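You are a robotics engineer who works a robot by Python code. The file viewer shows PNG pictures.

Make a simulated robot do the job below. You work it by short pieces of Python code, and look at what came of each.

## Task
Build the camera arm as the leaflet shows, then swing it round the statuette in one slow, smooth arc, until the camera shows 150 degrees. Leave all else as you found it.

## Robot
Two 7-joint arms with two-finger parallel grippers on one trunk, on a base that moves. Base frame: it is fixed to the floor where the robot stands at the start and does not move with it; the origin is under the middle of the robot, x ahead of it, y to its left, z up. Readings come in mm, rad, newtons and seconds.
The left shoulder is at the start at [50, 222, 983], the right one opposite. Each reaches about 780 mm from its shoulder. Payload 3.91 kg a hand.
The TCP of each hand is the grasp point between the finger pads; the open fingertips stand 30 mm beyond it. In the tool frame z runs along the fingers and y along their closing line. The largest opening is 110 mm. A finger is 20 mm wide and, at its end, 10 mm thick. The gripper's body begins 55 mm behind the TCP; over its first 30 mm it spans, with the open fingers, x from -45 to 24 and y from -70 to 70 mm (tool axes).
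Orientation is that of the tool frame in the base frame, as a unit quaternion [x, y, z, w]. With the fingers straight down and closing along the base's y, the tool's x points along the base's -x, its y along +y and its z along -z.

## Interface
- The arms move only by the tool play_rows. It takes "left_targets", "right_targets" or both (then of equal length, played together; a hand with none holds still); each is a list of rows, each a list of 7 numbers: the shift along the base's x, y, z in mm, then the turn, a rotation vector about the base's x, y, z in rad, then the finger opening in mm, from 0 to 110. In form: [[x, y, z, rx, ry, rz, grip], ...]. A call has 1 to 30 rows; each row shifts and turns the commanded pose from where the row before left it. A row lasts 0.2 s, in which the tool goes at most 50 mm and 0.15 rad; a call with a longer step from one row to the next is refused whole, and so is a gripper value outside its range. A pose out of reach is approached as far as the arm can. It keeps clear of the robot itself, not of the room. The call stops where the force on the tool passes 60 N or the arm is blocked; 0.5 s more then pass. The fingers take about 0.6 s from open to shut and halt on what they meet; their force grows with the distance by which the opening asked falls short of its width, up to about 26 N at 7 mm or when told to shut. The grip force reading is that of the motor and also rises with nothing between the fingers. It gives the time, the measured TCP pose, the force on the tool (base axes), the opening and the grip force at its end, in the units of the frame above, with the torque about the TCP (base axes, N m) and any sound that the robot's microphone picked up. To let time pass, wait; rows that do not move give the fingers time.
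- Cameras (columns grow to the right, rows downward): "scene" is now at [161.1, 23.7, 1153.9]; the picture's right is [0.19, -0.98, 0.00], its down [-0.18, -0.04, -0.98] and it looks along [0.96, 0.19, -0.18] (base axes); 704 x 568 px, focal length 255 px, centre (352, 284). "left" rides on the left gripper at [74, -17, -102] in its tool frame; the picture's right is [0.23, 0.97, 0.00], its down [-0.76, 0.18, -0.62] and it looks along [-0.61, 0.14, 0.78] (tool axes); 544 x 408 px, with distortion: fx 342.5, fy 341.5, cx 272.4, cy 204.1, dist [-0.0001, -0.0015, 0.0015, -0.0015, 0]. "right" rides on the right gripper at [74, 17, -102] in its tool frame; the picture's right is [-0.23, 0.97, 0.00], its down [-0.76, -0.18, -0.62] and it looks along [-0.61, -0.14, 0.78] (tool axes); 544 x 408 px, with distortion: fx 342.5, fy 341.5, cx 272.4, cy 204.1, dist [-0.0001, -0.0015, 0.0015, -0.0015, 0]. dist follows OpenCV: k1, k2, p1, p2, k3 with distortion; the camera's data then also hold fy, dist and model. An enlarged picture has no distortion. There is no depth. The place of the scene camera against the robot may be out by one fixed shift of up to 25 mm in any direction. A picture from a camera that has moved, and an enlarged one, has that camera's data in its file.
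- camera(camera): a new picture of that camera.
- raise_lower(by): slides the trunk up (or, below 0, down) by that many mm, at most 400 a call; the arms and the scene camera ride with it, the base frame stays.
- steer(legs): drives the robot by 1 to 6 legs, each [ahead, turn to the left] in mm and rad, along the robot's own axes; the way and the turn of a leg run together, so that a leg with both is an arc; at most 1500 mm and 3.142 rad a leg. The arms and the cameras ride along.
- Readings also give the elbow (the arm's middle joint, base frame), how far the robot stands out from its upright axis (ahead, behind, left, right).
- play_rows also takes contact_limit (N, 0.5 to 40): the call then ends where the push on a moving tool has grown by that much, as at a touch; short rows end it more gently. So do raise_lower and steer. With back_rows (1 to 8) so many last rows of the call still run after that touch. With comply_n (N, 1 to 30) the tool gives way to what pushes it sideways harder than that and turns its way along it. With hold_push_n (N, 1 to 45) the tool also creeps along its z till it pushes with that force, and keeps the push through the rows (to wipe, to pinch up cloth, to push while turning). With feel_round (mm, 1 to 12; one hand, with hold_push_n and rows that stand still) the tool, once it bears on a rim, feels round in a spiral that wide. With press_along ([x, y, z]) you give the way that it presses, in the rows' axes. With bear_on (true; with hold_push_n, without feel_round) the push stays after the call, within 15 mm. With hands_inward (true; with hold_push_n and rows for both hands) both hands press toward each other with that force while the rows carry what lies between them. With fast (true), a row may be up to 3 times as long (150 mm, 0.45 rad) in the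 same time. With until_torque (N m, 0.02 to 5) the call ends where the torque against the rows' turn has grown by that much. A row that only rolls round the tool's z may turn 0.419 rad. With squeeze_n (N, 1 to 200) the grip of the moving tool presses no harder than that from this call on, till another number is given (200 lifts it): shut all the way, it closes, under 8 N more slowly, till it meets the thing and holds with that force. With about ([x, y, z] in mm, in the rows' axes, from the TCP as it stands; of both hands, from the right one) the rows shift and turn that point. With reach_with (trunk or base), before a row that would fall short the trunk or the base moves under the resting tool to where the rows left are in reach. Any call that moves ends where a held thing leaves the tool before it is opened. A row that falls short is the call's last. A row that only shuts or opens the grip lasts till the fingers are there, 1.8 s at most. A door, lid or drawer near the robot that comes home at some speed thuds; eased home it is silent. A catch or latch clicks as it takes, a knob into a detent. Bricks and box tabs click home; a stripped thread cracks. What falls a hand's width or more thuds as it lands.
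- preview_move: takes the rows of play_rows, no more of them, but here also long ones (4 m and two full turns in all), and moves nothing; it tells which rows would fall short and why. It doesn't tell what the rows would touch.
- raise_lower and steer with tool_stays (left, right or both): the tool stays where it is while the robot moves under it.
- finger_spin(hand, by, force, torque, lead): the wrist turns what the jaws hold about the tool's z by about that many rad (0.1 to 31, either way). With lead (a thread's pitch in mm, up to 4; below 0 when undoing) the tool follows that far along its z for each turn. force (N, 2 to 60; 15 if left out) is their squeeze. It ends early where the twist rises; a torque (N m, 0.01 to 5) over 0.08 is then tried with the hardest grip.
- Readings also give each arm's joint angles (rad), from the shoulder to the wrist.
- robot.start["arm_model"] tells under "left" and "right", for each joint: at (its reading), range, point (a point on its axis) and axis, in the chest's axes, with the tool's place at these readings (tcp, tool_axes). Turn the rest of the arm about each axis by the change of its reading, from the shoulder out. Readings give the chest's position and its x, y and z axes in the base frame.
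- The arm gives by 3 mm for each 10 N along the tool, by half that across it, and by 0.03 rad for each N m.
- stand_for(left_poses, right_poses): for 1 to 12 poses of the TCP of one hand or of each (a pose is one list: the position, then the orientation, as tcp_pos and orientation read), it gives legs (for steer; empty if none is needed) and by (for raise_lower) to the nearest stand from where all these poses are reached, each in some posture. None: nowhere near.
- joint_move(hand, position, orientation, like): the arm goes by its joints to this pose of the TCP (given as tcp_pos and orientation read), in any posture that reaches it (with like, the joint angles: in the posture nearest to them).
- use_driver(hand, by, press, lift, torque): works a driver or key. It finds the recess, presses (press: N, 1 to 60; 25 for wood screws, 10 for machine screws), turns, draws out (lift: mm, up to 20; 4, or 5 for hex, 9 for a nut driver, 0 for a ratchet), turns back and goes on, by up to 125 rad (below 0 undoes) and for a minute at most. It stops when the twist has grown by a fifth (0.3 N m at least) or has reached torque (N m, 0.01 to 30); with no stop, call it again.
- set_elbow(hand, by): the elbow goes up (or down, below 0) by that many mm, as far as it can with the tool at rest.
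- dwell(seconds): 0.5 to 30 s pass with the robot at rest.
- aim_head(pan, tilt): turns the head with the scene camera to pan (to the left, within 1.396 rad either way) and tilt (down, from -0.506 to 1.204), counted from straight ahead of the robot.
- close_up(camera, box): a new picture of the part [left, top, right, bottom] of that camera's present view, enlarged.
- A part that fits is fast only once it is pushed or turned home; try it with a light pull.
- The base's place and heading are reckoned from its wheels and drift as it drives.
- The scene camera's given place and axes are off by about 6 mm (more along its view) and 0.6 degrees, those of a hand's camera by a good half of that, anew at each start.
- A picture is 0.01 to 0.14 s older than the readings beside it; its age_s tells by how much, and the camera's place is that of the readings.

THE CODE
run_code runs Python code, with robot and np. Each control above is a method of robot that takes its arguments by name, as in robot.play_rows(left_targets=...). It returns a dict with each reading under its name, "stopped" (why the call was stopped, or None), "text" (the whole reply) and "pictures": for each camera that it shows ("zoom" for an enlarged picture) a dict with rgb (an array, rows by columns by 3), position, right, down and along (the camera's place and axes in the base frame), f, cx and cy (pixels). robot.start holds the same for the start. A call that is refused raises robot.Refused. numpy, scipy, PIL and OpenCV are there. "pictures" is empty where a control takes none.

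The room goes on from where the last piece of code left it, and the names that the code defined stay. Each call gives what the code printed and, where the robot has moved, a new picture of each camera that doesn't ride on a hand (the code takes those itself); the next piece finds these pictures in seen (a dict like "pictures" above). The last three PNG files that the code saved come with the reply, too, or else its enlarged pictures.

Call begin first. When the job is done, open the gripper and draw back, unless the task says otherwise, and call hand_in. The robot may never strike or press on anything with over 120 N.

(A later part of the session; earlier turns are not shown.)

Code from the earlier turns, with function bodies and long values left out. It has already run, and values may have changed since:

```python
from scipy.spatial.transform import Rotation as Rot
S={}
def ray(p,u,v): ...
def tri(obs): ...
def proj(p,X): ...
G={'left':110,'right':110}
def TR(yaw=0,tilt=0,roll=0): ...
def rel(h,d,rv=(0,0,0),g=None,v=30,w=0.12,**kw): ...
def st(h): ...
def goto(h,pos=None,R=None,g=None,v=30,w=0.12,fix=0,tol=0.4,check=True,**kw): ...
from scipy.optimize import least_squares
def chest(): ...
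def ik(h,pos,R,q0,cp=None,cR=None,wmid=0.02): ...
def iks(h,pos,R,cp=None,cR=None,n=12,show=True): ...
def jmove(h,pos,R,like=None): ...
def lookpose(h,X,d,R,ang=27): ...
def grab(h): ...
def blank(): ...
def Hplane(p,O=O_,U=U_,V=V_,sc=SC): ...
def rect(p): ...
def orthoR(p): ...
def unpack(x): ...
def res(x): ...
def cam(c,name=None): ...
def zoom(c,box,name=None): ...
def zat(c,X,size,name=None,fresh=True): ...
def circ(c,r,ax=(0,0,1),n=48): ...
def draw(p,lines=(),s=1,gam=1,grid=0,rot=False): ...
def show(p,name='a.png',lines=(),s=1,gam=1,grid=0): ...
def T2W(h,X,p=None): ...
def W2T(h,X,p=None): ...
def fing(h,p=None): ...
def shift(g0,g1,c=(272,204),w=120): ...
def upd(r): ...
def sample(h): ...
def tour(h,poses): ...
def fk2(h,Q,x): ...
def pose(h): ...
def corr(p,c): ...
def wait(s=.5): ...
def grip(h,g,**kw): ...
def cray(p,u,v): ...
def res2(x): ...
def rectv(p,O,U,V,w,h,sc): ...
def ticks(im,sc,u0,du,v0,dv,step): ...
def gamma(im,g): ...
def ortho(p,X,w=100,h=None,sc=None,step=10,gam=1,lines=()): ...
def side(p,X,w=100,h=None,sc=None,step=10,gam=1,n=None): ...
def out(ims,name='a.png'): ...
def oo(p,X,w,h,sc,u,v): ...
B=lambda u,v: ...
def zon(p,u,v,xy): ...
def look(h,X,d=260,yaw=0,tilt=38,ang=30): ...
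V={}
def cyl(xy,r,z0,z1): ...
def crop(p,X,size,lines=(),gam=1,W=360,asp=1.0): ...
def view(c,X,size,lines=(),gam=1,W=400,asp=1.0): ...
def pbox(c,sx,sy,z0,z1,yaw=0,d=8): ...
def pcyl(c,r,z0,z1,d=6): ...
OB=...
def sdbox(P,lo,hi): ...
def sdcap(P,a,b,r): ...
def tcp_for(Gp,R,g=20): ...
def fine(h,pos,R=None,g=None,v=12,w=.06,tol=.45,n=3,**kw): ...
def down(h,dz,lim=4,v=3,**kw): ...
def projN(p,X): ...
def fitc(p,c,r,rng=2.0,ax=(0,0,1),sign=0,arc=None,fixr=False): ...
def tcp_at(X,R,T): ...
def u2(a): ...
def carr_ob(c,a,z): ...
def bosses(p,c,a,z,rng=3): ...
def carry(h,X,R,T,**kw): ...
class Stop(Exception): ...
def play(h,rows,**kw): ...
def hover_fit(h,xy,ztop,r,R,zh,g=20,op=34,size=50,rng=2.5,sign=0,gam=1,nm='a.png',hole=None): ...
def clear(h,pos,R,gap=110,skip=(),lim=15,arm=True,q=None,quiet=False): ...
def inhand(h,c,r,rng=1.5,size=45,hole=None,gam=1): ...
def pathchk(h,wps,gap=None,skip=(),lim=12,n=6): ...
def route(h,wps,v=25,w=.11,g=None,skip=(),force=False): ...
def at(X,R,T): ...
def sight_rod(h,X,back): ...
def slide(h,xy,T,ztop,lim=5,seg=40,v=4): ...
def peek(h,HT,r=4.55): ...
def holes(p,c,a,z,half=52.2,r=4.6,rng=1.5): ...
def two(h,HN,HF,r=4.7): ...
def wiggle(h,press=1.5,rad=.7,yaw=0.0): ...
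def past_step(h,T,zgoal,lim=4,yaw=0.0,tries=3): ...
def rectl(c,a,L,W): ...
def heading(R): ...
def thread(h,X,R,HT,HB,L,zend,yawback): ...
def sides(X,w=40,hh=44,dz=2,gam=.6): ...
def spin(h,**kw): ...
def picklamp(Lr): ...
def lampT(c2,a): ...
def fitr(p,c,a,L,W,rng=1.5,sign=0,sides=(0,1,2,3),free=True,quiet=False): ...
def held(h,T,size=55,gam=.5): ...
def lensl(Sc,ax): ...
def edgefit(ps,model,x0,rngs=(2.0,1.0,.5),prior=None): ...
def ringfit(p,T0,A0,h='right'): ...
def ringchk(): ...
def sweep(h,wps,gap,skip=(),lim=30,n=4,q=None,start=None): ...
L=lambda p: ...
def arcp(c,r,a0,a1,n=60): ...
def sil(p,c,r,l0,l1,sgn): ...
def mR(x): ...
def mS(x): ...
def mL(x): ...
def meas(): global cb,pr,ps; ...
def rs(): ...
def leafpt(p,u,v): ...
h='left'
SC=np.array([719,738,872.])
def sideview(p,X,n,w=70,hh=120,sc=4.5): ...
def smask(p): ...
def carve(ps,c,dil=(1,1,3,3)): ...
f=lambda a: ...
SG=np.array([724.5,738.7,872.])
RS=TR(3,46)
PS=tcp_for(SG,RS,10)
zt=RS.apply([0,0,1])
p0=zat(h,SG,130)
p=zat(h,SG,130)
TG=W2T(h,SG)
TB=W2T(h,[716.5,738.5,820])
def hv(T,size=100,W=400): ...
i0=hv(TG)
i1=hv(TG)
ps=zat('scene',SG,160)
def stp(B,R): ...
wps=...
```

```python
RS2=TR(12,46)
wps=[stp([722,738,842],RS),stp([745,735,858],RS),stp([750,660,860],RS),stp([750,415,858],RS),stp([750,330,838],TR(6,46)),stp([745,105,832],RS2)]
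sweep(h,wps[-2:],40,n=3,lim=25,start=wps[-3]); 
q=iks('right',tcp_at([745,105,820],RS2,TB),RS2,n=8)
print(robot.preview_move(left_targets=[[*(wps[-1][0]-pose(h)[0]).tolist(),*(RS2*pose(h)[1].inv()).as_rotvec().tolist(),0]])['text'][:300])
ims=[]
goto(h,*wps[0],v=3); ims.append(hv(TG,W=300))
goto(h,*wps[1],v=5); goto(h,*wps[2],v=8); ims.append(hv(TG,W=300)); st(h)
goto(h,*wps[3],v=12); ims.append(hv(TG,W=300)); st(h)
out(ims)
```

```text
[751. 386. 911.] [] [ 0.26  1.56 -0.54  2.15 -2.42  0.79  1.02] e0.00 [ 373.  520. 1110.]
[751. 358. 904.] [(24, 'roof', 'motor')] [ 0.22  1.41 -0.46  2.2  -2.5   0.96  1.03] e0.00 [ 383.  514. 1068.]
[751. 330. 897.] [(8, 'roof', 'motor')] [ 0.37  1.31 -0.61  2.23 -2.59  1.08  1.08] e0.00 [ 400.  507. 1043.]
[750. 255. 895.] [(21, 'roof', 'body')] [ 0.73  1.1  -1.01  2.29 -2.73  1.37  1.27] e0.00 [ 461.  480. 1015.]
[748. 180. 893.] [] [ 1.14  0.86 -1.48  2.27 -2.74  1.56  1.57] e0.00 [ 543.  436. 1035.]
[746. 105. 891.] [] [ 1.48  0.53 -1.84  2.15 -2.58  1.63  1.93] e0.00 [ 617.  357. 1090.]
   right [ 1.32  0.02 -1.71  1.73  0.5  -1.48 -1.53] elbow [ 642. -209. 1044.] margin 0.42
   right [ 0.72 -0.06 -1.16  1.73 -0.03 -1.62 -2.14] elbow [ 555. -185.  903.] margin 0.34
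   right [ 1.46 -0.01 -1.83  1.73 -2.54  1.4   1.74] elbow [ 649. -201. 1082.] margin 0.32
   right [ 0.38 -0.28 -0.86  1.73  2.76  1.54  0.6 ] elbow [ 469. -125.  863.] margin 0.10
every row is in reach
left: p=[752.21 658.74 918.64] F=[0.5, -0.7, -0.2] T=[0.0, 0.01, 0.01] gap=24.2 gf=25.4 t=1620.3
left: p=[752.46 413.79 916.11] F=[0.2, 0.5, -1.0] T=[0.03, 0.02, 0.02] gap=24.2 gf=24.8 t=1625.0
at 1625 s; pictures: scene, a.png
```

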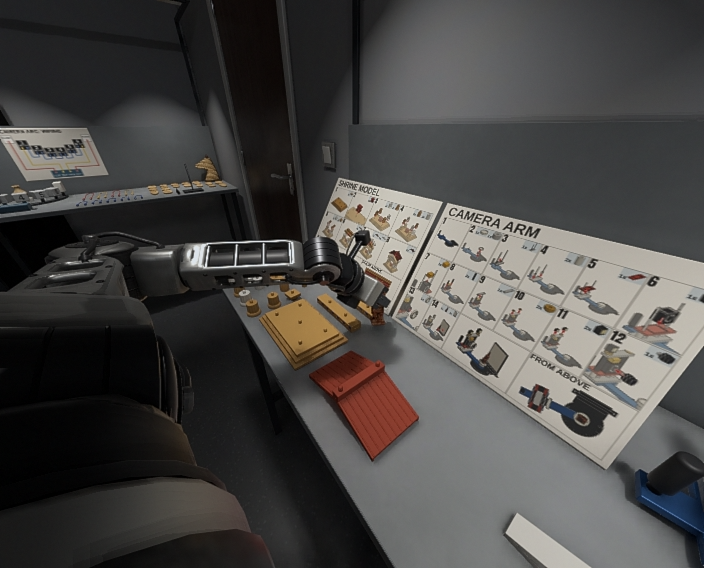

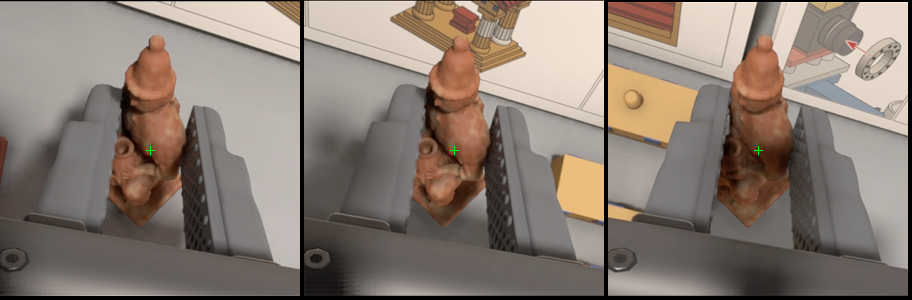

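```python
B0=T2W(h,TB); print(B0)
upd(robot.aim_head(pan=0.65,tilt=0.6))
ps=zat('scene',B0+[0,0,45],170); p=zat(h,T2W(h,TG),130)
def sq(c,a,yaw,zs=(0,4)):
    L=[]
    for z_ in zs:
        L.append(np.array([np.array(c)+Rot.from_euler('z',yaw,degrees=True).apply([sx*a/2,sy*a/2,z_]) for sx,sy in[(-1,-1),(1,-1),(1,1),(-1,1),(-1,-1)]]))
    return L
out([crop(ps,B0+[0,0,45],135,sq(B0,33,-45),gam=.6,W=620)[0],crop(p,T2W(h,TG),100,sq(B0,33,-45),gam=.6,W=620)[0]]); st(h)
```

```text
[750.7  414.2  856.86]
left: p=[752.45 414.32 915.86] F=[-0.9, 0.2, -0.8] T=[-0.01, 0.01, 0.0] gap=24.2 gf=25.2 t=1626.1
at 1626 s; pictures: scene, a.png
```

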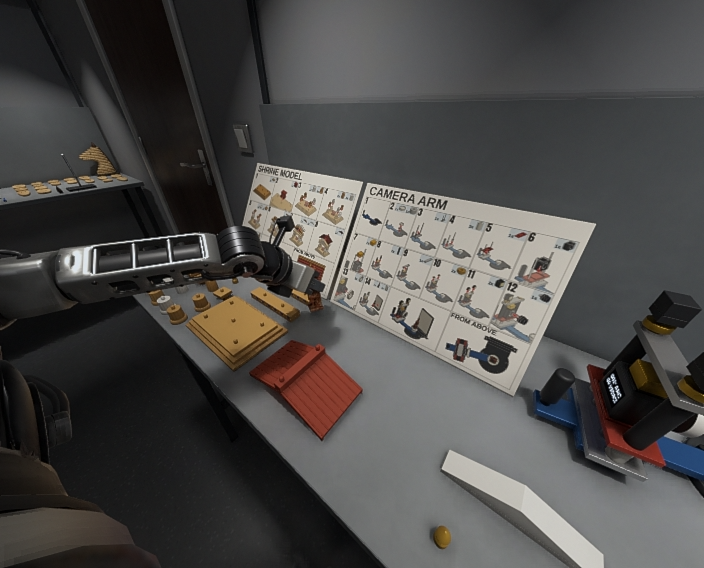

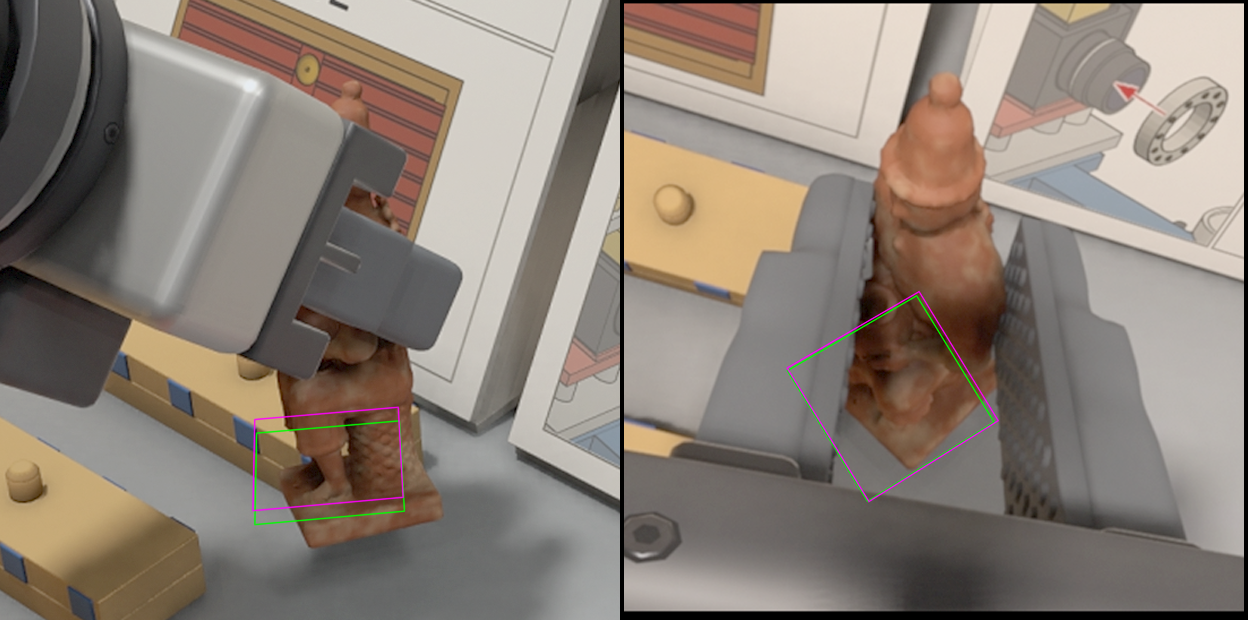

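```python
c1=crop(V['st1'],SC,125,gam=.7,W=560)[1]; c2=crop(V['st2'],SC,125,gam=.7,W=540)[1]; c3=crop(V['st3'],SC,130,gam=.7,W=480)[1]
KN,e=tri([(c1,377,151),(c2,331,102)]); print('knob',KN,e)
print(tri([(c1,241,275),(c2,258,294)]),'jug')
print(tri([(c1,164,314),(c2,163,395)]),tri([(c1,190,421),(c2,277,423)]))
cs=crop(ps,B0+[0,0,45],135,gam=.6,W=620)[1]; cl=crop(p,T2W(h,TG),100,gam=.6,W=620)[1]
print(tri([(cs,351,91),(cl,321,90)]))
ps2=zat('scene',B0+[5,0,5],70); i,cs2=crop(ps2,B0+[5,0,5],70,gam=.55,W=560)
i2,cl2=crop(p,B0,60,gam=.55,W=560)
out([draw(cs2,gam=.55,grid=50),draw(cl2,gam=.55,grid=50)])
```

```text
knob [726.23 739.61 920.07] [0.06, 0.06]
(array([709.89, 738.32, 874.9 ]), [0.36, 0.36]) jug
(array([699.27, 751.39, 824.53]), [0.69, 0.69]) (array([702.7 , 719.86, 828.8 ]), [0.71, 0.71])
(array([778.39, 423.36, 941.15]), [0.55, 0.55])
at 1626 s; pictures: a.png
```

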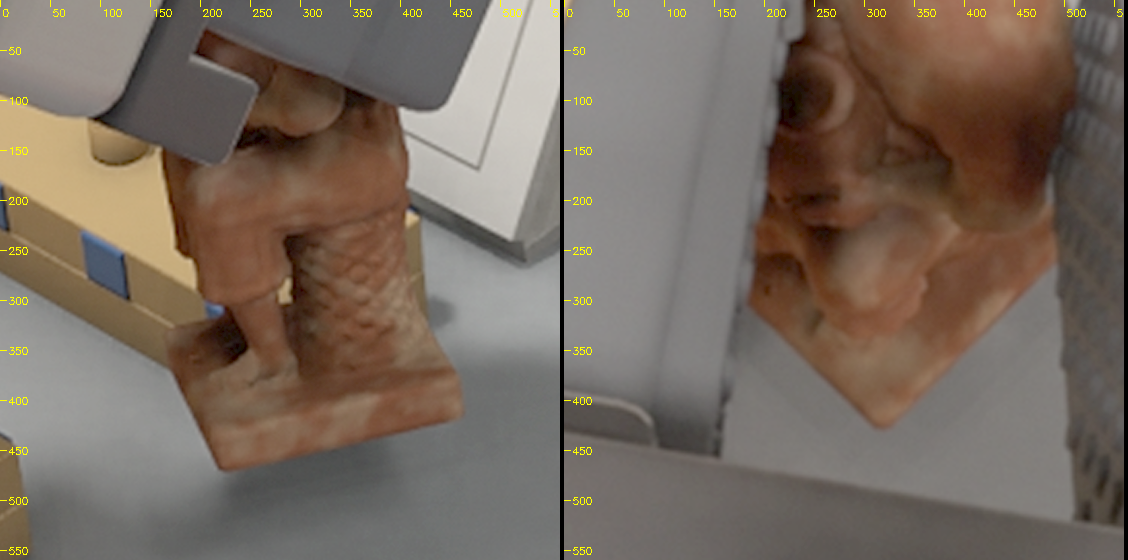

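```python
MK=np.array([9.8,0,100.1]); MJ=np.array([-6.5,.9,54.9]); a=16.2
def posefit(ob,x0,off=True):
    def f(x):
        R=Rot.from_rotvec(x[3:6]); r=[]
        for p,M,uv,ishead in ob:
            X=x[:3]+R.apply(M)+(x[6:9] if ishead else 0); sc=p['f']/((X-p['position'])@p['along']); r+=list((np.array(proj(p,X))-uv)/sc)
        return np.r_[r,x[6:9]*.2]
    s=least_squares(f,np.r_[x0,0,0,0]); R=Rot.from_rotvec(s.x[3:6]); up=R.apply([0,0,1])
    print('B',s.x[:3],'up',up.round(3),'tilt %.1f'%np.degrees(np.arccos(up[2])),'yaw %.1f'%R.as_euler('zyx',degrees=True)[0],'headoff',s.x[6:],'res',s.fun[:-3].round(1)); return s.x[:3],R
ob=[(cs2,[-a,-a,0],(222,470),1),(cs2,[a,-a,0],(461,416),1),(cs2,[a,-a,6],(458,368),1),(cs2,[-a,-a,6],(216,425),1),(cs2,[-a,a,6],(168,332),1),(cs,MK,(351,91),1),(cl,MK,(321,90),0),(cl2,[-a,-a,1],(316,428),0),(cl2,MJ,(245,93),0)]
Bn,Rn=posefit(ob,[*B0,0,0,-1])
def stl(B,R): return [B+R.apply([[-a,-a,z_],[a,-a,z_],[a,a,z_],[-a,a,z_],[-a,-a,z_]]) for z_ in(0,6)]+[[B+R.apply(MK)],[B+R.apply(MJ)]]
out([draw(cs,stl(Bn,Rn),gam=.6),draw(cl,stl(Bn,Rn),gam=.6)])
```

```text
B [758.77 409.52 840.26] up [0.14 0.19 0.97] tilt 13.4 yaw -31.9 headoff [ 2.    5.58 -0.21] res [-0.6  0.2  1.2 -0.   0.9  0.7 -0.6  0.5 -0.6 -0.9 -0.1 -0.4 -0.1  0.1  0.2  0.1 -0.3 -0.3]
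at 1626 s; pictures: a.png
```

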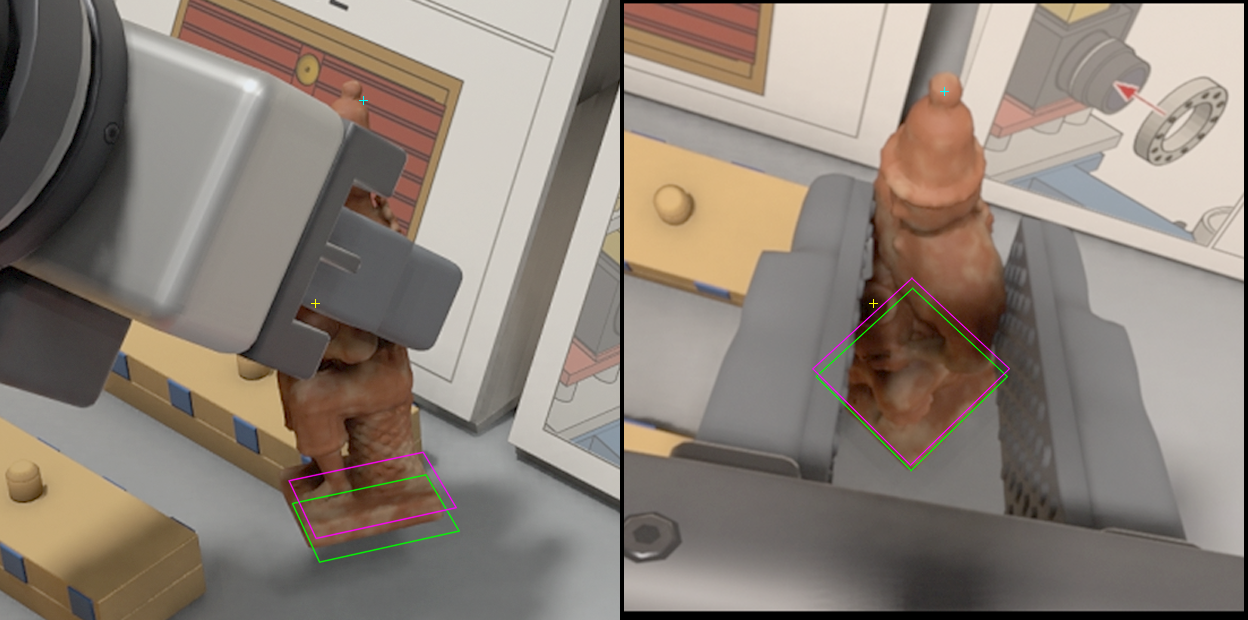

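```python
p0,R0=pose(h); TB=W2T(h,Bn+[0,0,2]); RSrel=R0.inv()*Rn
def upright(Rh,yaw=None):
    Rs=Rh*RSrel; up=Rs.apply([0,0,1]); ax=np.cross(up,[0,0,1]); d=Rot.from_rotvec(ax/np.linalg.norm(ax)*np.arccos(up[2])); R=d*Rh
    if yaw is not None: R=Rot.from_euler('z',yaw-(R*RSrel).as_euler('zyx',degrees=True)[0],degrees=True)*R
    return R
RU=upright(R0); print(RU.apply([0,0,1]),RU.apply([0,1,0]),(RU*RSrel).as_euler('zyx',degrees=True))
wps=[(tcp_at([762,395,850],RU,TB),RU),(tcp_at([768,300,850],RU,TB),RU),(tcp_at([765,170,848],RU,TB),RU),(tcp_at([755,105,830],RU,TB),RU),(tcp_at([755,105,820],RU,TB),RU)]
sweep(h,wps,26,n=2,lim=25)
```

```text
[ 0.8   0.16 -0.58] [ 0.07 -0.98 -0.18] [-32.67   0.    -0.  ]
[749. 400. 919.] [] [-0.36  1.34  0.2   2.17 -2.49  0.92  0.79] e0.00 [ 348.  512. 1050.]
[746. 386. 922.] [] [-0.21  1.04  0.15  2.25 -2.69  1.1   0.58] e0.00 [341. 480. 969.]
[749. 338. 922.] [(19, 'roof', 'motor')] [ 0.03  1.13 -0.19  2.31 -2.8   1.2   0.81] e0.00 [376. 488. 987.]
[752. 291. 922.] [(23, 'roof', 'motor')] [ 0.93  1.27 -1.24  2.34 -2.85  1.27  1.23] e0.00 [ 442.  500. 1060.]
[750. 226. 921.] [] [ 1.38  1.04 -1.73  2.35 -2.84  1.46  1.47] e0.00 [ 517.  467. 1082.]
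[749. 161. 920.] [] [ 1.34  0.77 -1.7   2.3  -2.82  1.66  1.54] e0.00 [ 573.  416. 1064.]
[744. 128. 911.] [] [ 1.46  0.62 -1.86  2.26 -2.76  1.7   1.7 ] e0.00 [ 604.  379. 1085.]
[739.  96. 902.] [] [ 1.49  0.47 -1.9   2.2  -2.72  1.74  1.79] e0.00 [ 624.  341. 1088.]
[739.  96. 897.] [] [ 1.6   0.42 -2.03  2.19 -2.66  1.68  1.91] e0.00 [ 631.  328. 1117.]
[739.  96. 892.] [] [ 1.67  0.38 -2.12  2.19 -2.63  1.64  2.  ] e0.00 [ 635.  316. 1135.]
at 1626 s; pictures: none, as the robot has not moved
```

```python
TG=W2T(h,Bn+Rn.apply([5,0,60]))
i0=hv(TG)
goto(h,*wps[0],v=3,w=.02); i1=hv(TG); st(h); print(S['left_joint angles'])
B0=T2W(h,TB); ps=zat('scene',B0+[0,0,45],170)
out([i0,i1,crop(ps,B0+[0,0,45],135,stl(B0,pose(h)[1]*RSrel),gam=.6,W=480)[0]])
for w_ in wps[1:4]:
    p0,R0=pose(h); print(robot.preview_move(left_targets=[[*(w_[0]-p0).tolist(),0,0,0,0]])['text'][:200])
```

```text
left: p=[743.62 386.62 921.45] F=[-0.3, 1.2, -1.0] T=[0.01, 0.01, -0.01] gap=24.2 gf=24.6 t=1628.9
[-0.353, 1.333, 0.122, 2.26, -2.731, 0.963, 0.911]
every row is in reach
left hand would fall short: row 1 (row 1: joint 1, 2 at its end (1 is at the shoulder); short by 22.0 mm and 0.0 rad; another posture of the arm reaches the last pose; with reach_with the robot looks 
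left hand would fall short: row 1 (row 1: joint 5 at its end (1 is at the shoulder); short by 226.0 mm and 0.0 rad; another posture of the arm reaches the last pose; with reach_with the robot looks fo
at 1629 s; pictures: scene, a.png
```

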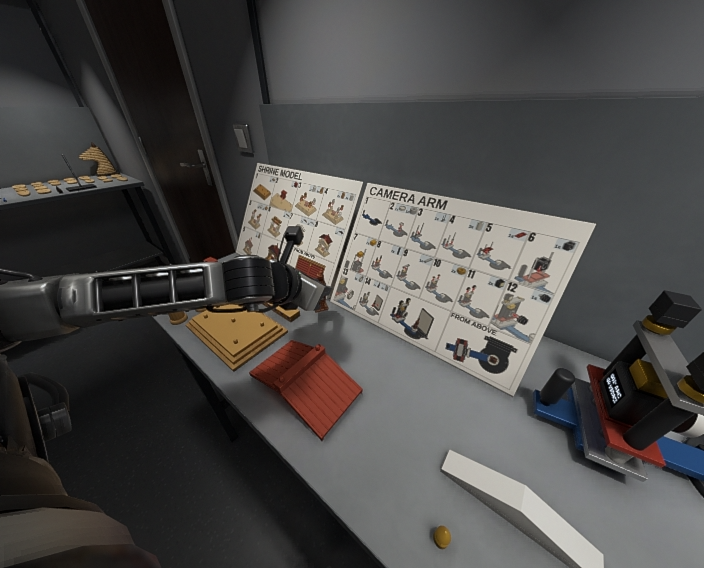

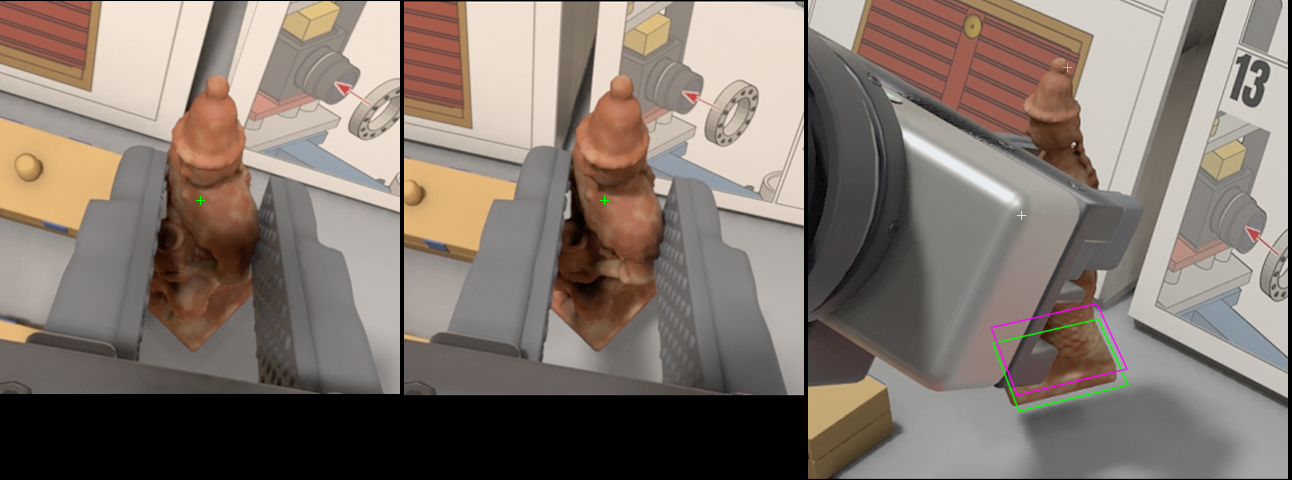

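```python
def prev(h,wps):
    p0,R0=pose(h); rows=[]
    for p1,R1_ in wps: rows.append([*(np.array(p1)-p0).tolist(),*(R1_*R0.inv()).as_rotvec().tolist(),G[h]]); p0,R0=np.array(p1),R1_
    t=robot.preview_move(**{h+'_targets':rows})['text']; return t[:230]
for dy in [-15,-25,-35,-45]:
    Ra=Rot.from_euler('z',dy,degrees=True)*RU; Rb=Rot.from_euler('z',dy*.7,degrees=True)*RU
    w=[(tcp_at([768,330,852],Rb,TB),Rb),(tcp_at([765,170,850],Ra,TB),Ra),(tcp_at([755,90,832],Ra,TB),Ra),(tcp_at([755,90,818],Ra,TB),Ra)]
    print(dy,prev(h,w))
    if dy in(-25,-35): sweep(h,w,26,n=2,lim=25)
```

```text
-15 every row is in reach
-25 left hand would fall short: row 3, 4 (row 3: joint 5 at its end (1 is at the shoulder); short by 67.0 mm and 0.0 rad; another posture of the arm reaches the last pose; with reach_with the robot looks for a place from which the row
[747. 356. 923.] [] [-0.24  1.16  0.1   2.27 -2.62  0.97  0.59] e0.00 [344. 495. 999.]
[750. 326. 924.] [(24, 'roof', 'motor')] [-0.15  1.05  0.08  2.27 -2.5   0.97  0.34] e0.00 [350. 481. 971.]
[748. 248. 923.] [] [ 0.14  0.98 -0.3   2.35 -2.67  1.12  0.48] e0.00 [395. 466. 952.]
[746. 169. 922.] [] [ 0.42  0.85 -0.66  2.37 -2.82  1.27  0.6 ] e0.00 [452. 437. 937.]
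[741. 129. 913.] [] [ 1.47  0.9  -1.85  2.35 -2.85  1.19  1.34] e0.43 [ 551.  443. 1091.]
[736.  89. 904.] [] [ 1.94  0.46 -2.4   2.31 -2.85  1.17  1.95] e0.13 [ 612.  340. 1203.]
[736.  89. 897.] [] [ 1.96  0.41 -2.43  2.3  -2.85  1.17  2.  ] e0.42 [ 616.  329. 1209.]
[736.  89. 890.] [] [ 1.97  0.36 -2.47  2.29 -2.85  1.16  2.05] e0.70 [ 619.  315. 1214.]
-35 left hand would fall short: row 3, 4 (row 3: joint 5 at its end (1 is at the shoulder); short by 5.0 mm and 0.0 rad; another posture of the arm reaches the last pose; with reach_with the robot looks for a place from which the rows
[746. 358. 923.] [] [-0.3   1.17  0.16  2.25 -2.54  0.9   0.5 ] e0.00 [ 338.  497. 1004.]
[749. 329. 924.] [] [-0.24  1.13  0.15  2.22 -2.31  0.84  0.19] e0.00 [343. 492. 992.]
[748. 250. 923.] [] [ 0.04  0.96 -0.14  2.31 -2.46  1.02  0.21] e0.00 [380. 464. 946.]
[746. 172. 922.] [] [ 0.31  0.86 -0.48  2.34 -2.61  1.12  0.32] e0.00 [430. 441. 932.]
[741. 132. 913.] [] [ 0.44  0.81 -0.71  2.34 -2.75  1.17  0.47] e0.00 [457. 428. 929.]
[736.  92. 904.] [] [ 0.82  0.83 -1.2   2.31 -2.85  1.18  0.81] e0.28 [514. 429. 978.]
[736.  92. 897.] [] [ 0.76  0.82 -1.14  2.3  -2.85  1.17  0.76] e0.58 [508. 427. 967.]
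[736.  92. 890.] [] [ 0.69  0.8  -1.07  2.29 -2.85  1.16  0.71] e0.87 [499. 424. 955.]
-45 every row is in reach
at 1629 s; pictures: scene
```

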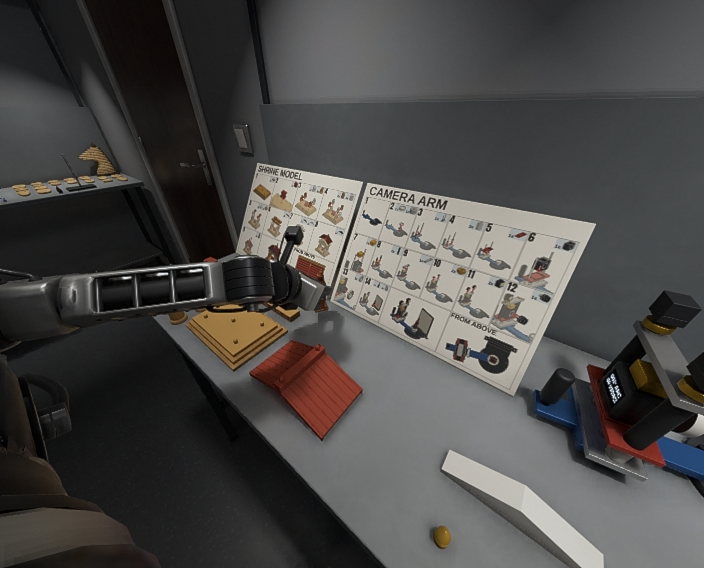

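```python
dy=-55
Ra=Rot.from_euler('z',dy,degrees=True)*RU; Rb=Rot.from_euler('z',-33,degrees=True)*RU
w=[(tcp_at([766,330,850],Rb,TB),Rb),(tcp_at([762,170,848],Ra,TB),Ra),(tcp_at([750,80,838],Ra,TB),Ra),(tcp_at([750,80,816],Ra,TB),Ra)]
print(prev(h,w)); sweep(h,w,26,n=2,lim=30)
```

```text
every row is in reach
[745. 359. 922.] [(29, 'roof', 'body')] [-0.32  1.11  0.24  2.23 -2.42  0.87  0.3 ] e0.00 [330. 489. 989.]
[747. 331. 922.] [(29, 'roof', 'body')] [-0.32  1.18  0.22  2.15 -2.05  0.72 -0.1 ] e0.00 [ 337.  499. 1008.]
[746. 255. 921.] [(19, 'roof', 'motor')] [ 0.05  1.23 -0.21  2.2  -2.06  0.7  -0.07] e0.00 [ 377.  500. 1015.]
[745. 178. 920.] [] [ 0.38  1.08 -0.53  2.2  -2.06  0.8  -0.15] e0.00 [423. 479. 985.]
[739. 133. 915.] [] [ 0.44  0.94 -0.63  2.24 -2.26  0.9  -0.01] e0.00 [446. 455. 957.]
[733.  88. 910.] [(30, 'roof', 'fore')] [ 0.49  0.8  -0.73  2.26 -2.44  0.99  0.1 ] e0.00 [468. 425. 933.]
[733.  88. 899.] [(20, 'roof', 'fore')] [ 0.43  0.77 -0.7   2.24 -2.46  0.99  0.06] e0.00 [460. 419. 921.]
[733.  88. 888.] [(11, 'roof', 'fore')] [ 0.37  0.73 -0.66  2.23 -2.47  0.99  0.01] e0.00 [451. 412. 910.]
at 1629 s; pictures: scene
```

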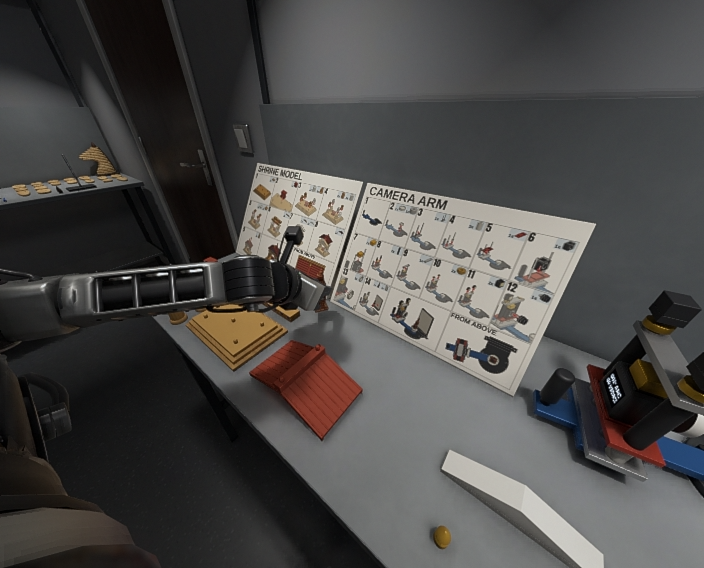

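```python
goto(h,*w[0],v=6,w=.035); print(S['left_elbow'],S['left_finger_gap'],S['left_joint angles'])
upd(robot.set_elbow(hand=h,by=70)); print(S['left_elbow'],S['left_finger_gap'],S['left_joint angles'])
print(prev(h,w[1:]))
i0=hv(TG)
goto(h,*w[1],v=10,w=.035); print(S['left_elbow'],S['left_finger_gap'],S['left_joint angles'])
clear(h,*w[3],gap=26,lim=40)
goto(h,*w[2],v=8); print(S['left_elbow'],S['left_finger_gap'],S['left_joint angles'])
upd(robot.aim_head(pan=0.2,tilt=0.65))
B0=T2W(h,TB); ps=zat('scene',B0+[0,0,45],170)
out([i0,hv(TG),crop(ps,B0+[0,0,45],135,stl(B0,pose(h)[1]*RSrel),gam=.6,W=480)[0]])
```

```text
[349.7, 518.9, 1087.5] 23.9 [-0.689, 1.464, 0.412, 2.162, -2.15, 0.459, 0.204]
[356.6, 523.2, 1105.2] 23.9 [-0.806, 1.497, 0.49, 2.157, -2.204, 0.419, 0.271]
every row is in reach
  goto err left [2.23 0.11 2.75] [-0.16  0.06  0.16]
[478.5, 491.1, 1156.8] 23.9 [-1.182, 1.969, 0.74, 2.203, -2.623, 0.26, 0.792]
clear left [733.  88. 888.] [(38, 'table', 'f+')]  q=[-1.14  2.39  0.72  2.23 -2.85  0.47  1.36] ikerr=3.76
Traceback (most recent call last):
  File "code183", line 7, in <module>
    goto(h,*w[2],v=8); print(S['left_elbow'],S['left_finger_gap'],S['left_joint angles'])
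    ~~~~^^^^^^^^^^^^^
  File "code13", line 10, in goto
    if 'every row is in reach' not in t: raise RuntimeError('preview: '+t)
                                         ^^^^^^^^^^^^^^^^^^^^^^^^^^^^^^^^^
RuntimeError: preview: left hand would fall short: row 1 (row 1: joint 1, 5 at its end (1 is at the shoulder); short by 66.0 mm and 0.0 rad; another posture of the arm reaches the last pose; with reach_with the robot looks for a place from which the rows are in reach)
at 1637 s; pictures: scene, 2191_zoom.png
```

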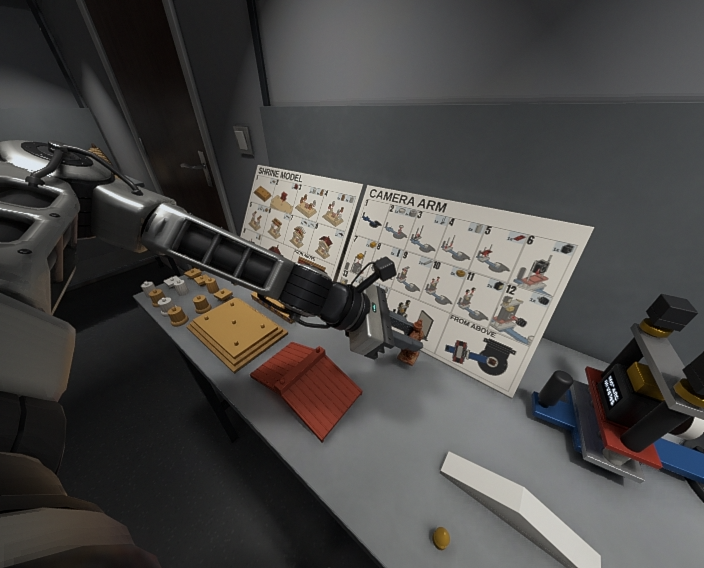

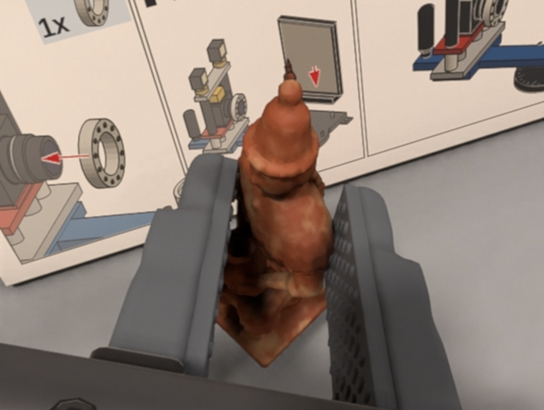

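```python
upd(robot.set_elbow(hand=h,by=-130)); print(S['left_elbow'],S['left_finger_gap'],S['left_joint angles'])
print(prev(h,w[2:])); sweep(h,w[2:],26,n=2,lim=40)
upd(robot.aim_head(pan=0.25,tilt=0.65))
B0=T2W(h,TB); ps=zat('scene',B0+[0,0,45],170)
out([i0,hv(TG),crop(ps,B0+[0,0,45],135,stl(B0,pose(h)[1]*RSrel),gam=.6,W=480)[0]])
```

```text
[475.9, 490.6, 1162.9] 23.9 [-1.18, 1.97, 0.74, 2.203, -2.623, 0.26, 0.792]
left hand would fall short: row 1, 2 (row 1: joint 1, 5 at its end (1 is at the shoulder); short by 66.0 mm and 0.0 rad; another posture of the arm reaches the last pose; with reach_with the robot looks for a place from which the 
[738. 133. 913.] [] [-1.14  2.16  0.71  2.24 -2.85  0.37  1.17] e1.18 [ 520.  464. 1183.]
[733.  88. 910.] [] [-1.14  2.35  0.75  2.25 -2.85  0.49  1.34] e2.35 [ 559.  426. 1201.]
[733.  88. 899.] [] [-1.14  2.37  0.73  2.24 -2.85  0.48  1.35] e3.05 [ 562.  422. 1202.]
[733.  88. 888.] [(38, 'table', 'f+')] [-1.14  2.39  0.72  2.23 -2.85  0.47  1.36] e3.76 [ 565.  418. 1203.]
at 1639 s; pictures: scene, a.png
```

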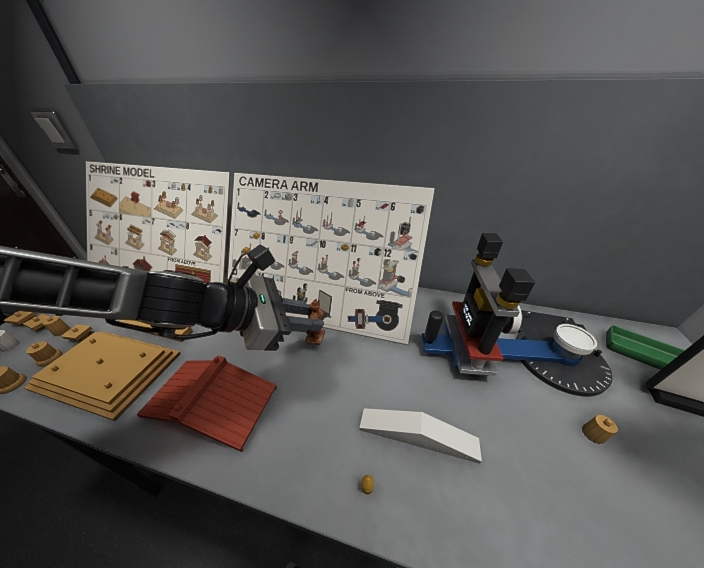

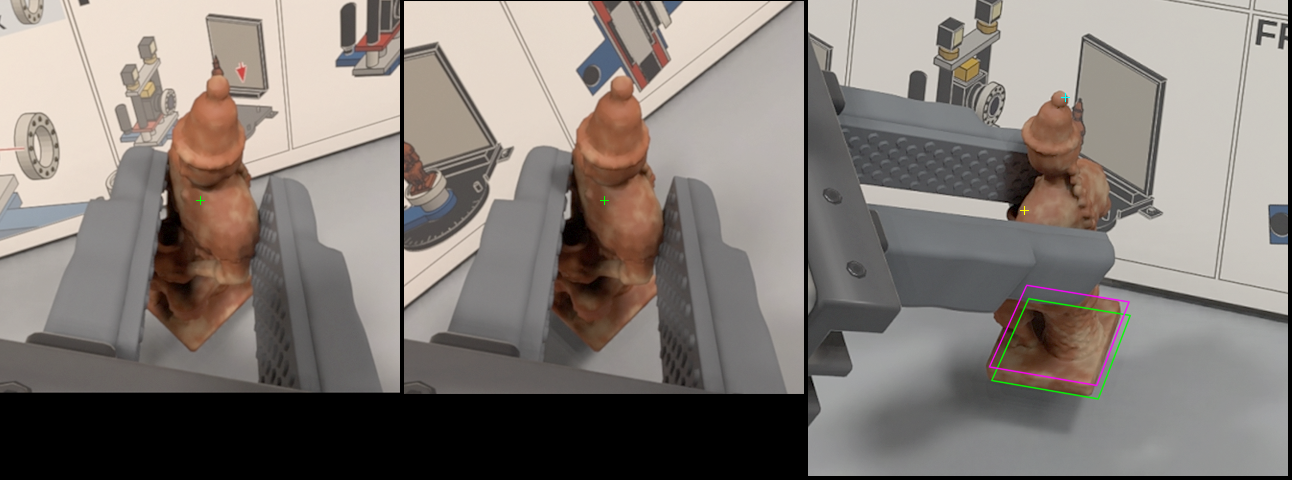

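```python
for B,dyy in [([745,165,816],0),([745,140,816],0),([745,140,816],-10),([745,120,816],-15),([740,100,816],-20),([730,165,816],0),([740,150,816],-8)]:
    R=Rot.from_euler('z',dyy,degrees=True)*Ra; print(B,dyy,prev(h,[(tcp_at(np.r_[B[:2],842],R,TB),R),(tcp_at(B,R,TB),R)])[:110])
for B in ([745,165],[745,130]):
  for yaw,tl in [(0,0),(0,20),(90,20),(90,0)]:
    R=TR(yaw,tl); q,e,el,mg=ik('right',np.r_[B,875],R,S['right_joint angles'],wmid=.005); print(B,yaw,tl,q.round(2),'e%.2f'%e,el.round())
```

```text
[745, 165, 816] 0 left hand would fall short: row 2 (row 2: joint 1, 5 at its end (1 is at the shoulder); short by 18.0 mm and 0
[745, 140, 816] 0 left hand would fall short: row 1, 2 (row 1: joint 1, 5 at its end (1 is at the shoulder); short by 9.0 mm and
[745, 140, 816] -10 left hand would fall short: row 2 (row 2: joint 1, 5 at its end (1 is at the shoulder); short by 13.0 mm and 0
[745, 120, 816] -15 left hand would fall short: row 2 (row 2: joint 1, 5 at its end (1 is at the shoulder); short by 15.0 mm and 0
[740, 100, 816] -20 left hand would fall short: row 2 (row 2: joint 1 at its end (1 is at the shoulder); short by 15.0 mm and 0.0 
[730, 165, 816] 0 left hand would fall short: row 2 (row 2: joint 1, 5 at its end (1 is at the shoulder); short by 18.0 mm and 0
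[740, 150, 816] -8 left hand would fall short: row 2 (row 2: joint 1, 5 at its end (1 is at the shoulder); short by 10.0 mm and 0
[745, 165] 0 0 [ 1.48 -0.37 -1.67  0.83 -1.59  1.46  1.2 ] e0.00 [ 623.  -95. 1096.]
[745, 165] 0 20 [ 1.5  -0.29 -1.73  1.17 -1.94  1.39  1.53] e0.00 [ 632. -116. 1099.]
[745, 165] 90 20 [ 1.42 -0.1  -1.61  1.17 -1.6   1.16 -0.31] e0.00 [ 644. -169. 1078.]
[745, 165] 90 0 [ 1.47 -0.37 -1.66  0.83 -1.6   1.47 -0.37] e0.00 [ 623.  -95. 1095.]
[745, 130] 0 0 [ 1.51 -0.22 -1.7   1.04 -1.56  1.44  1.26] e0.00 [ 639. -136. 1103.]
[745, 130] 0 20 [ 1.53 -0.17 -1.76  1.34 -1.92  1.37  1.58] e0.00 [ 644. -151. 1108.]
[745, 130] 90 20 [ 1.42  0.02 -1.61  1.31 -1.6   1.16 -0.3 ] e0.00 [ 649. -206. 1079.]
[745, 130] 90 0 [ 1.51 -0.22 -1.7   1.04 -1.56  1.44 -0.31] e0.00 [ 639. -136. 1103.]
at 1639 s; pictures: scene
```

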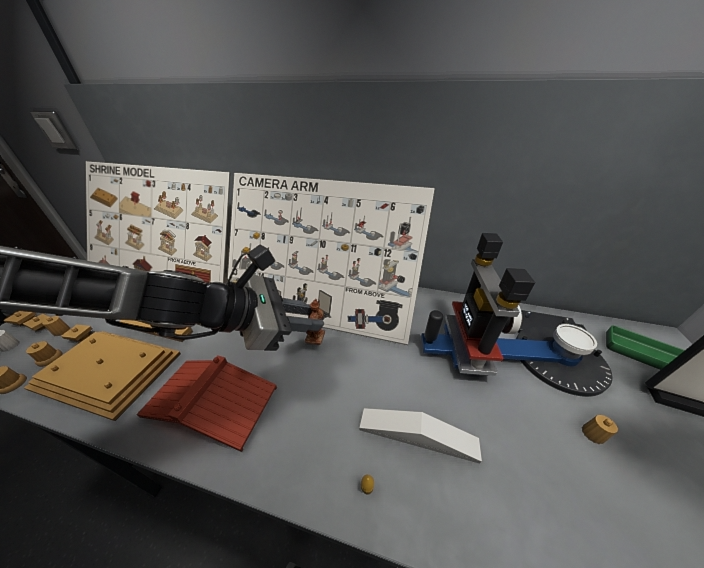

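```python
r=upd(robot.raise_lower(by=-60,tool_stays='both')); print(r['stopped'],S['chest position'],S['left_elbow'],S['left_joint angles'],S['left_finger_gap'],T2W(h,TB))
for B,dyy in [([745,140,816],0),([745,120,816],-5),([740,100,816],-10),([740,80,816],-15),([740,80,816],-25)]:
    R=Rot.from_euler('z',dyy,degrees=True)*Ra; print(B,dyy,prev(h,[(tcp_at(np.r_[B[:2],842],R,TB),R),(tcp_at(B,R,TB),R)])[:110])
```

```text
None [303.8, -0.1, 1066.2] [466.0, 480.4, 1164.8] [-0.745, 2.061, 0.45, 2.255, -2.379, 0.202, 0.75] 23.9 [760.25 170.35 846.27]
[745, 140, 816] 0 every row is in reach
[745, 120, 816] -5 every row is in reach
[740, 100, 816] -10 every row is in reach
[740, 80, 816] -15 every row is in reach
[740, 80, 816] -25 every row is in reach
at 1641 s; pictures: scene
```

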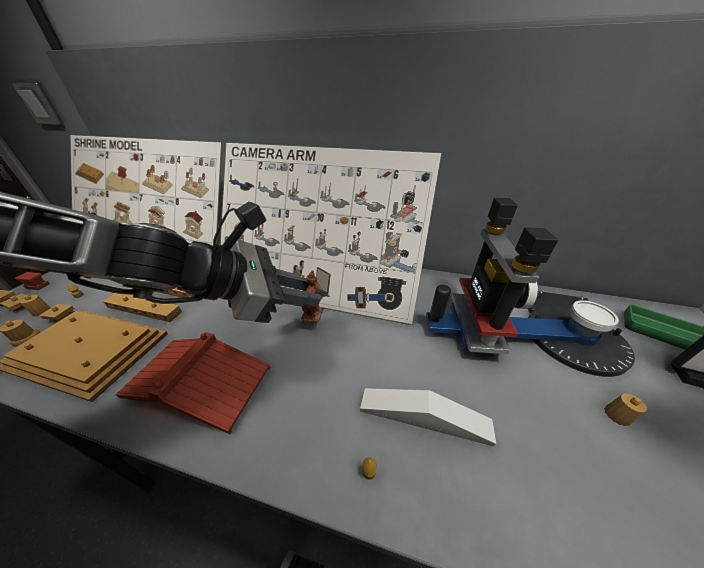

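```python
Rc=Rot.from_euler('z',-6,degrees=True)*Ra
w=[(tcp_at([735,105,840],Rc,TB),Rc),(tcp_at([735,105,832],Rc,TB),Rc),(tcp_at([735,105,816],Rc,TB),Rc)]
print(prev(h,w)); sweep(h,w,26,n=1,lim=30)
goto(h,*w[0],v=6,w=.03); goto(h,*w[1],v=3); print(S['left_elbow'],S['left_finger_gap'],S['left_joint angles'])
B0=T2W(h,TB); ps=zat('scene',B0+[0,0,48],160); ps2=zat('scene',B0+[0,0,5],70); p=zat(h,T2W(h,TG),130)
i1,cs=crop(ps,B0+[0,0,48],125,gam=.6,W=500); i2,cs2=crop(ps2,B0+[0,0,5],62,gam=.6,W=500); cl=crop(p,T2W(h,TG),100,gam=.6,W=500)[1]
out([draw(cs,stl(B0,pose(h)[1]*RSrel),gam=.6,grid=50),draw(cs2,gam=.6,grid=50),draw(cl,stl(B0,pose(h)[1]*RSrel),gam=.6,grid=50)])
```

```text
every row is in reach
[719. 115. 912.] [] [-1.01  2.12  0.75  2.33 -2.52  0.34  0.87] e0.00 [ 503.  469. 1142.]
[719. 115. 904.] [] [-1.05  2.12  0.76  2.32 -2.57  0.34  0.9 ] e0.00 [ 506.  469. 1136.]
[719. 115. 888.] [] [-1.13  2.12  0.78  2.31 -2.68  0.35  0.96] e0.00 [ 511.  469. 1125.]
[506.9, 467.6, 1132.8] 23.9 [-1.063, 2.117, 0.777, 2.318, -2.541, 0.346, 0.874]
at 1645 s; pictures: scene, a.png
```

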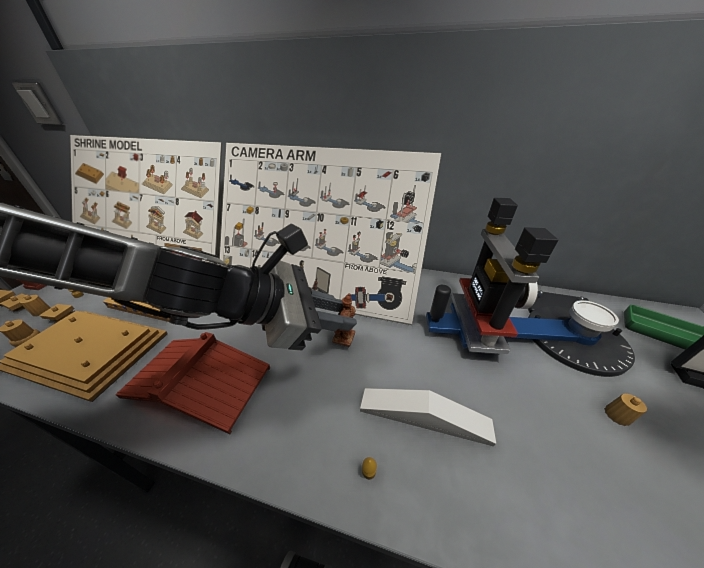

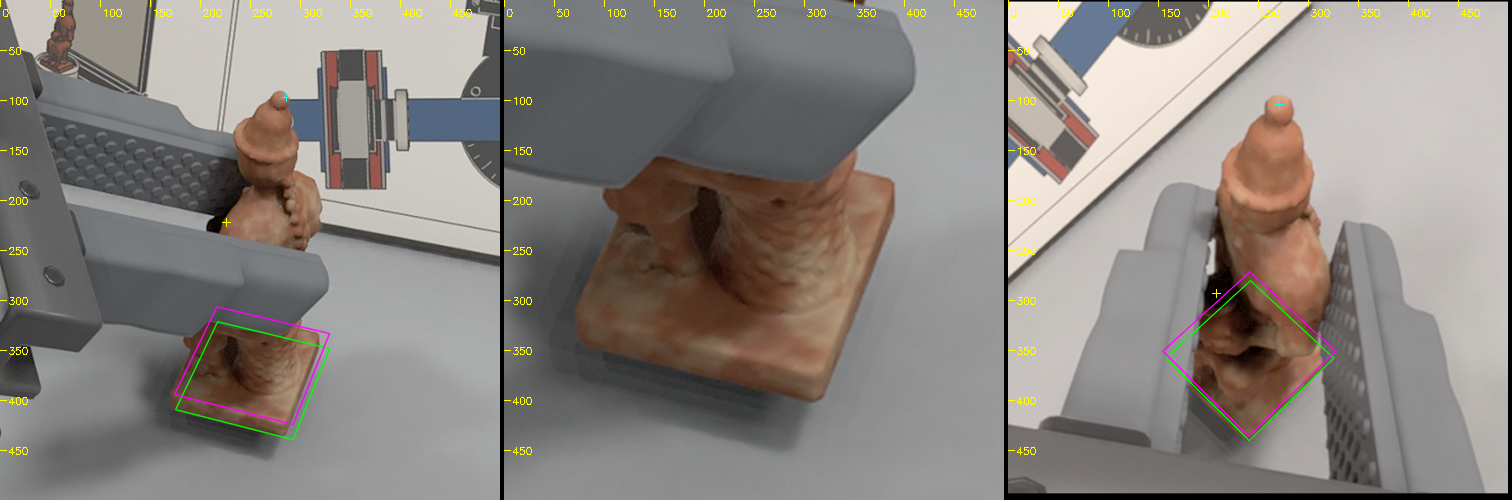

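```python
r=down(h,17,lim=2.5,v=1); print(T2W(h,TB))
ps2=zat('scene',[735,105,825],70); i2=crop(ps2,[735,105,825],62,gam=.6,W=400)[0]
out([i2,hv(TG)]); st(h)
```

```text
STOP left stopped in row 15 (left hand): the force on the tool changed by as much as was asked; the commanded pose now lies on the row's line, as far along as t
  went down 12.9 of 17.0 [0.0, 0.4, -0.1] [0.0, -0.03, 0.01]
[735.19 103.7  820.22]
left: p=[719.27 113.53 891.84] F=[0.0, 0.4, -0.1] T=[0.0, -0.03, 0.01] gap=23.9 gf=24.5 t=1648.1
at 1648 s; pictures: scene, a.png
```

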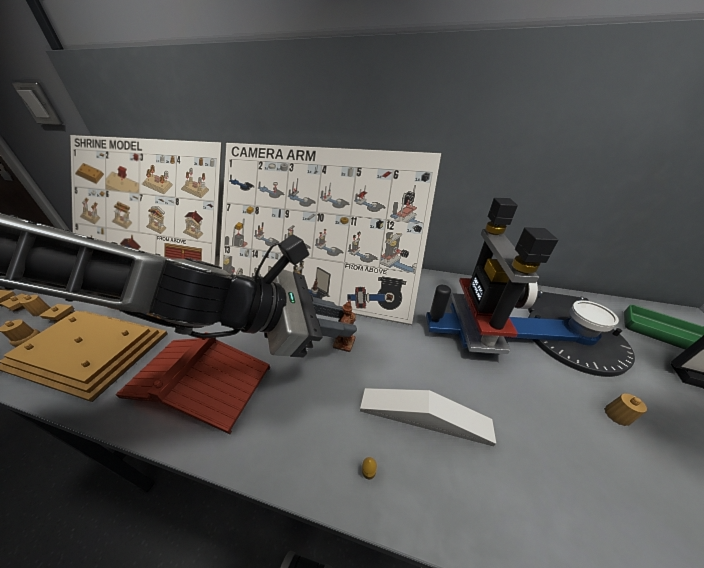

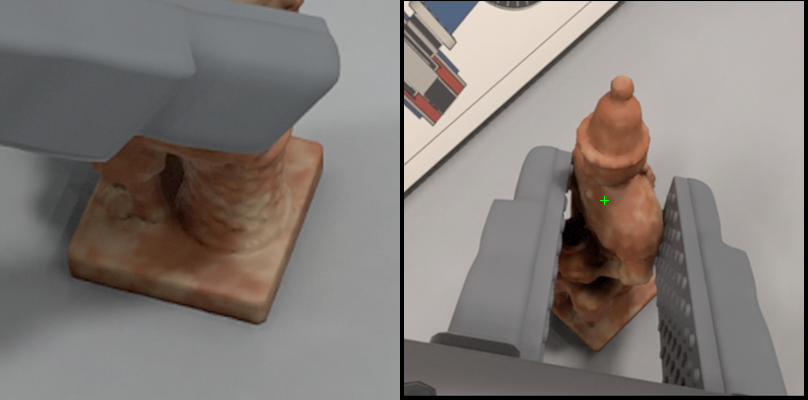

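```python
grip(h,0,squeeze_n=4); wait(.4)
play(h,[[0,0,0,0,0,0,g_] for g_ in (27,30,34,38,44,52,60,68)]); G[h]=68; st(h)
i0=hv(TG)
zt=pose(h)[1].apply([0,0,1])
rel(h,-zt*45+[0,0,10],v=5,contact_limit=3,squeeze_n=200)
SC=np.array([735,104,870.]); V['st4']=zat(h,SC,150); V['st5']=zat('scene',SC,160)
out([i0,crop(V['st4'],SC,125,gam=.6,W=500)[0],crop(V['st5'],SC,125,gam=.6,W=500)[0]]); print(S['left_joint angles'])
```

```text
Traceback (most recent call last):
  File "code189", line 1, in <module>
    grip(h,0,squeeze_n=4); wait(.4)
                           ~~~~^^^^
  File "code28", line 23, in wait
    def wait(s=.5): return upd(robot.dwell(seconds=s))
                               ~~~~~~~~~~~^^^^^^^^^^^
Refused: 0.4 is not a number from 0.5 to 30
at 1649 s; pictures: scene
```

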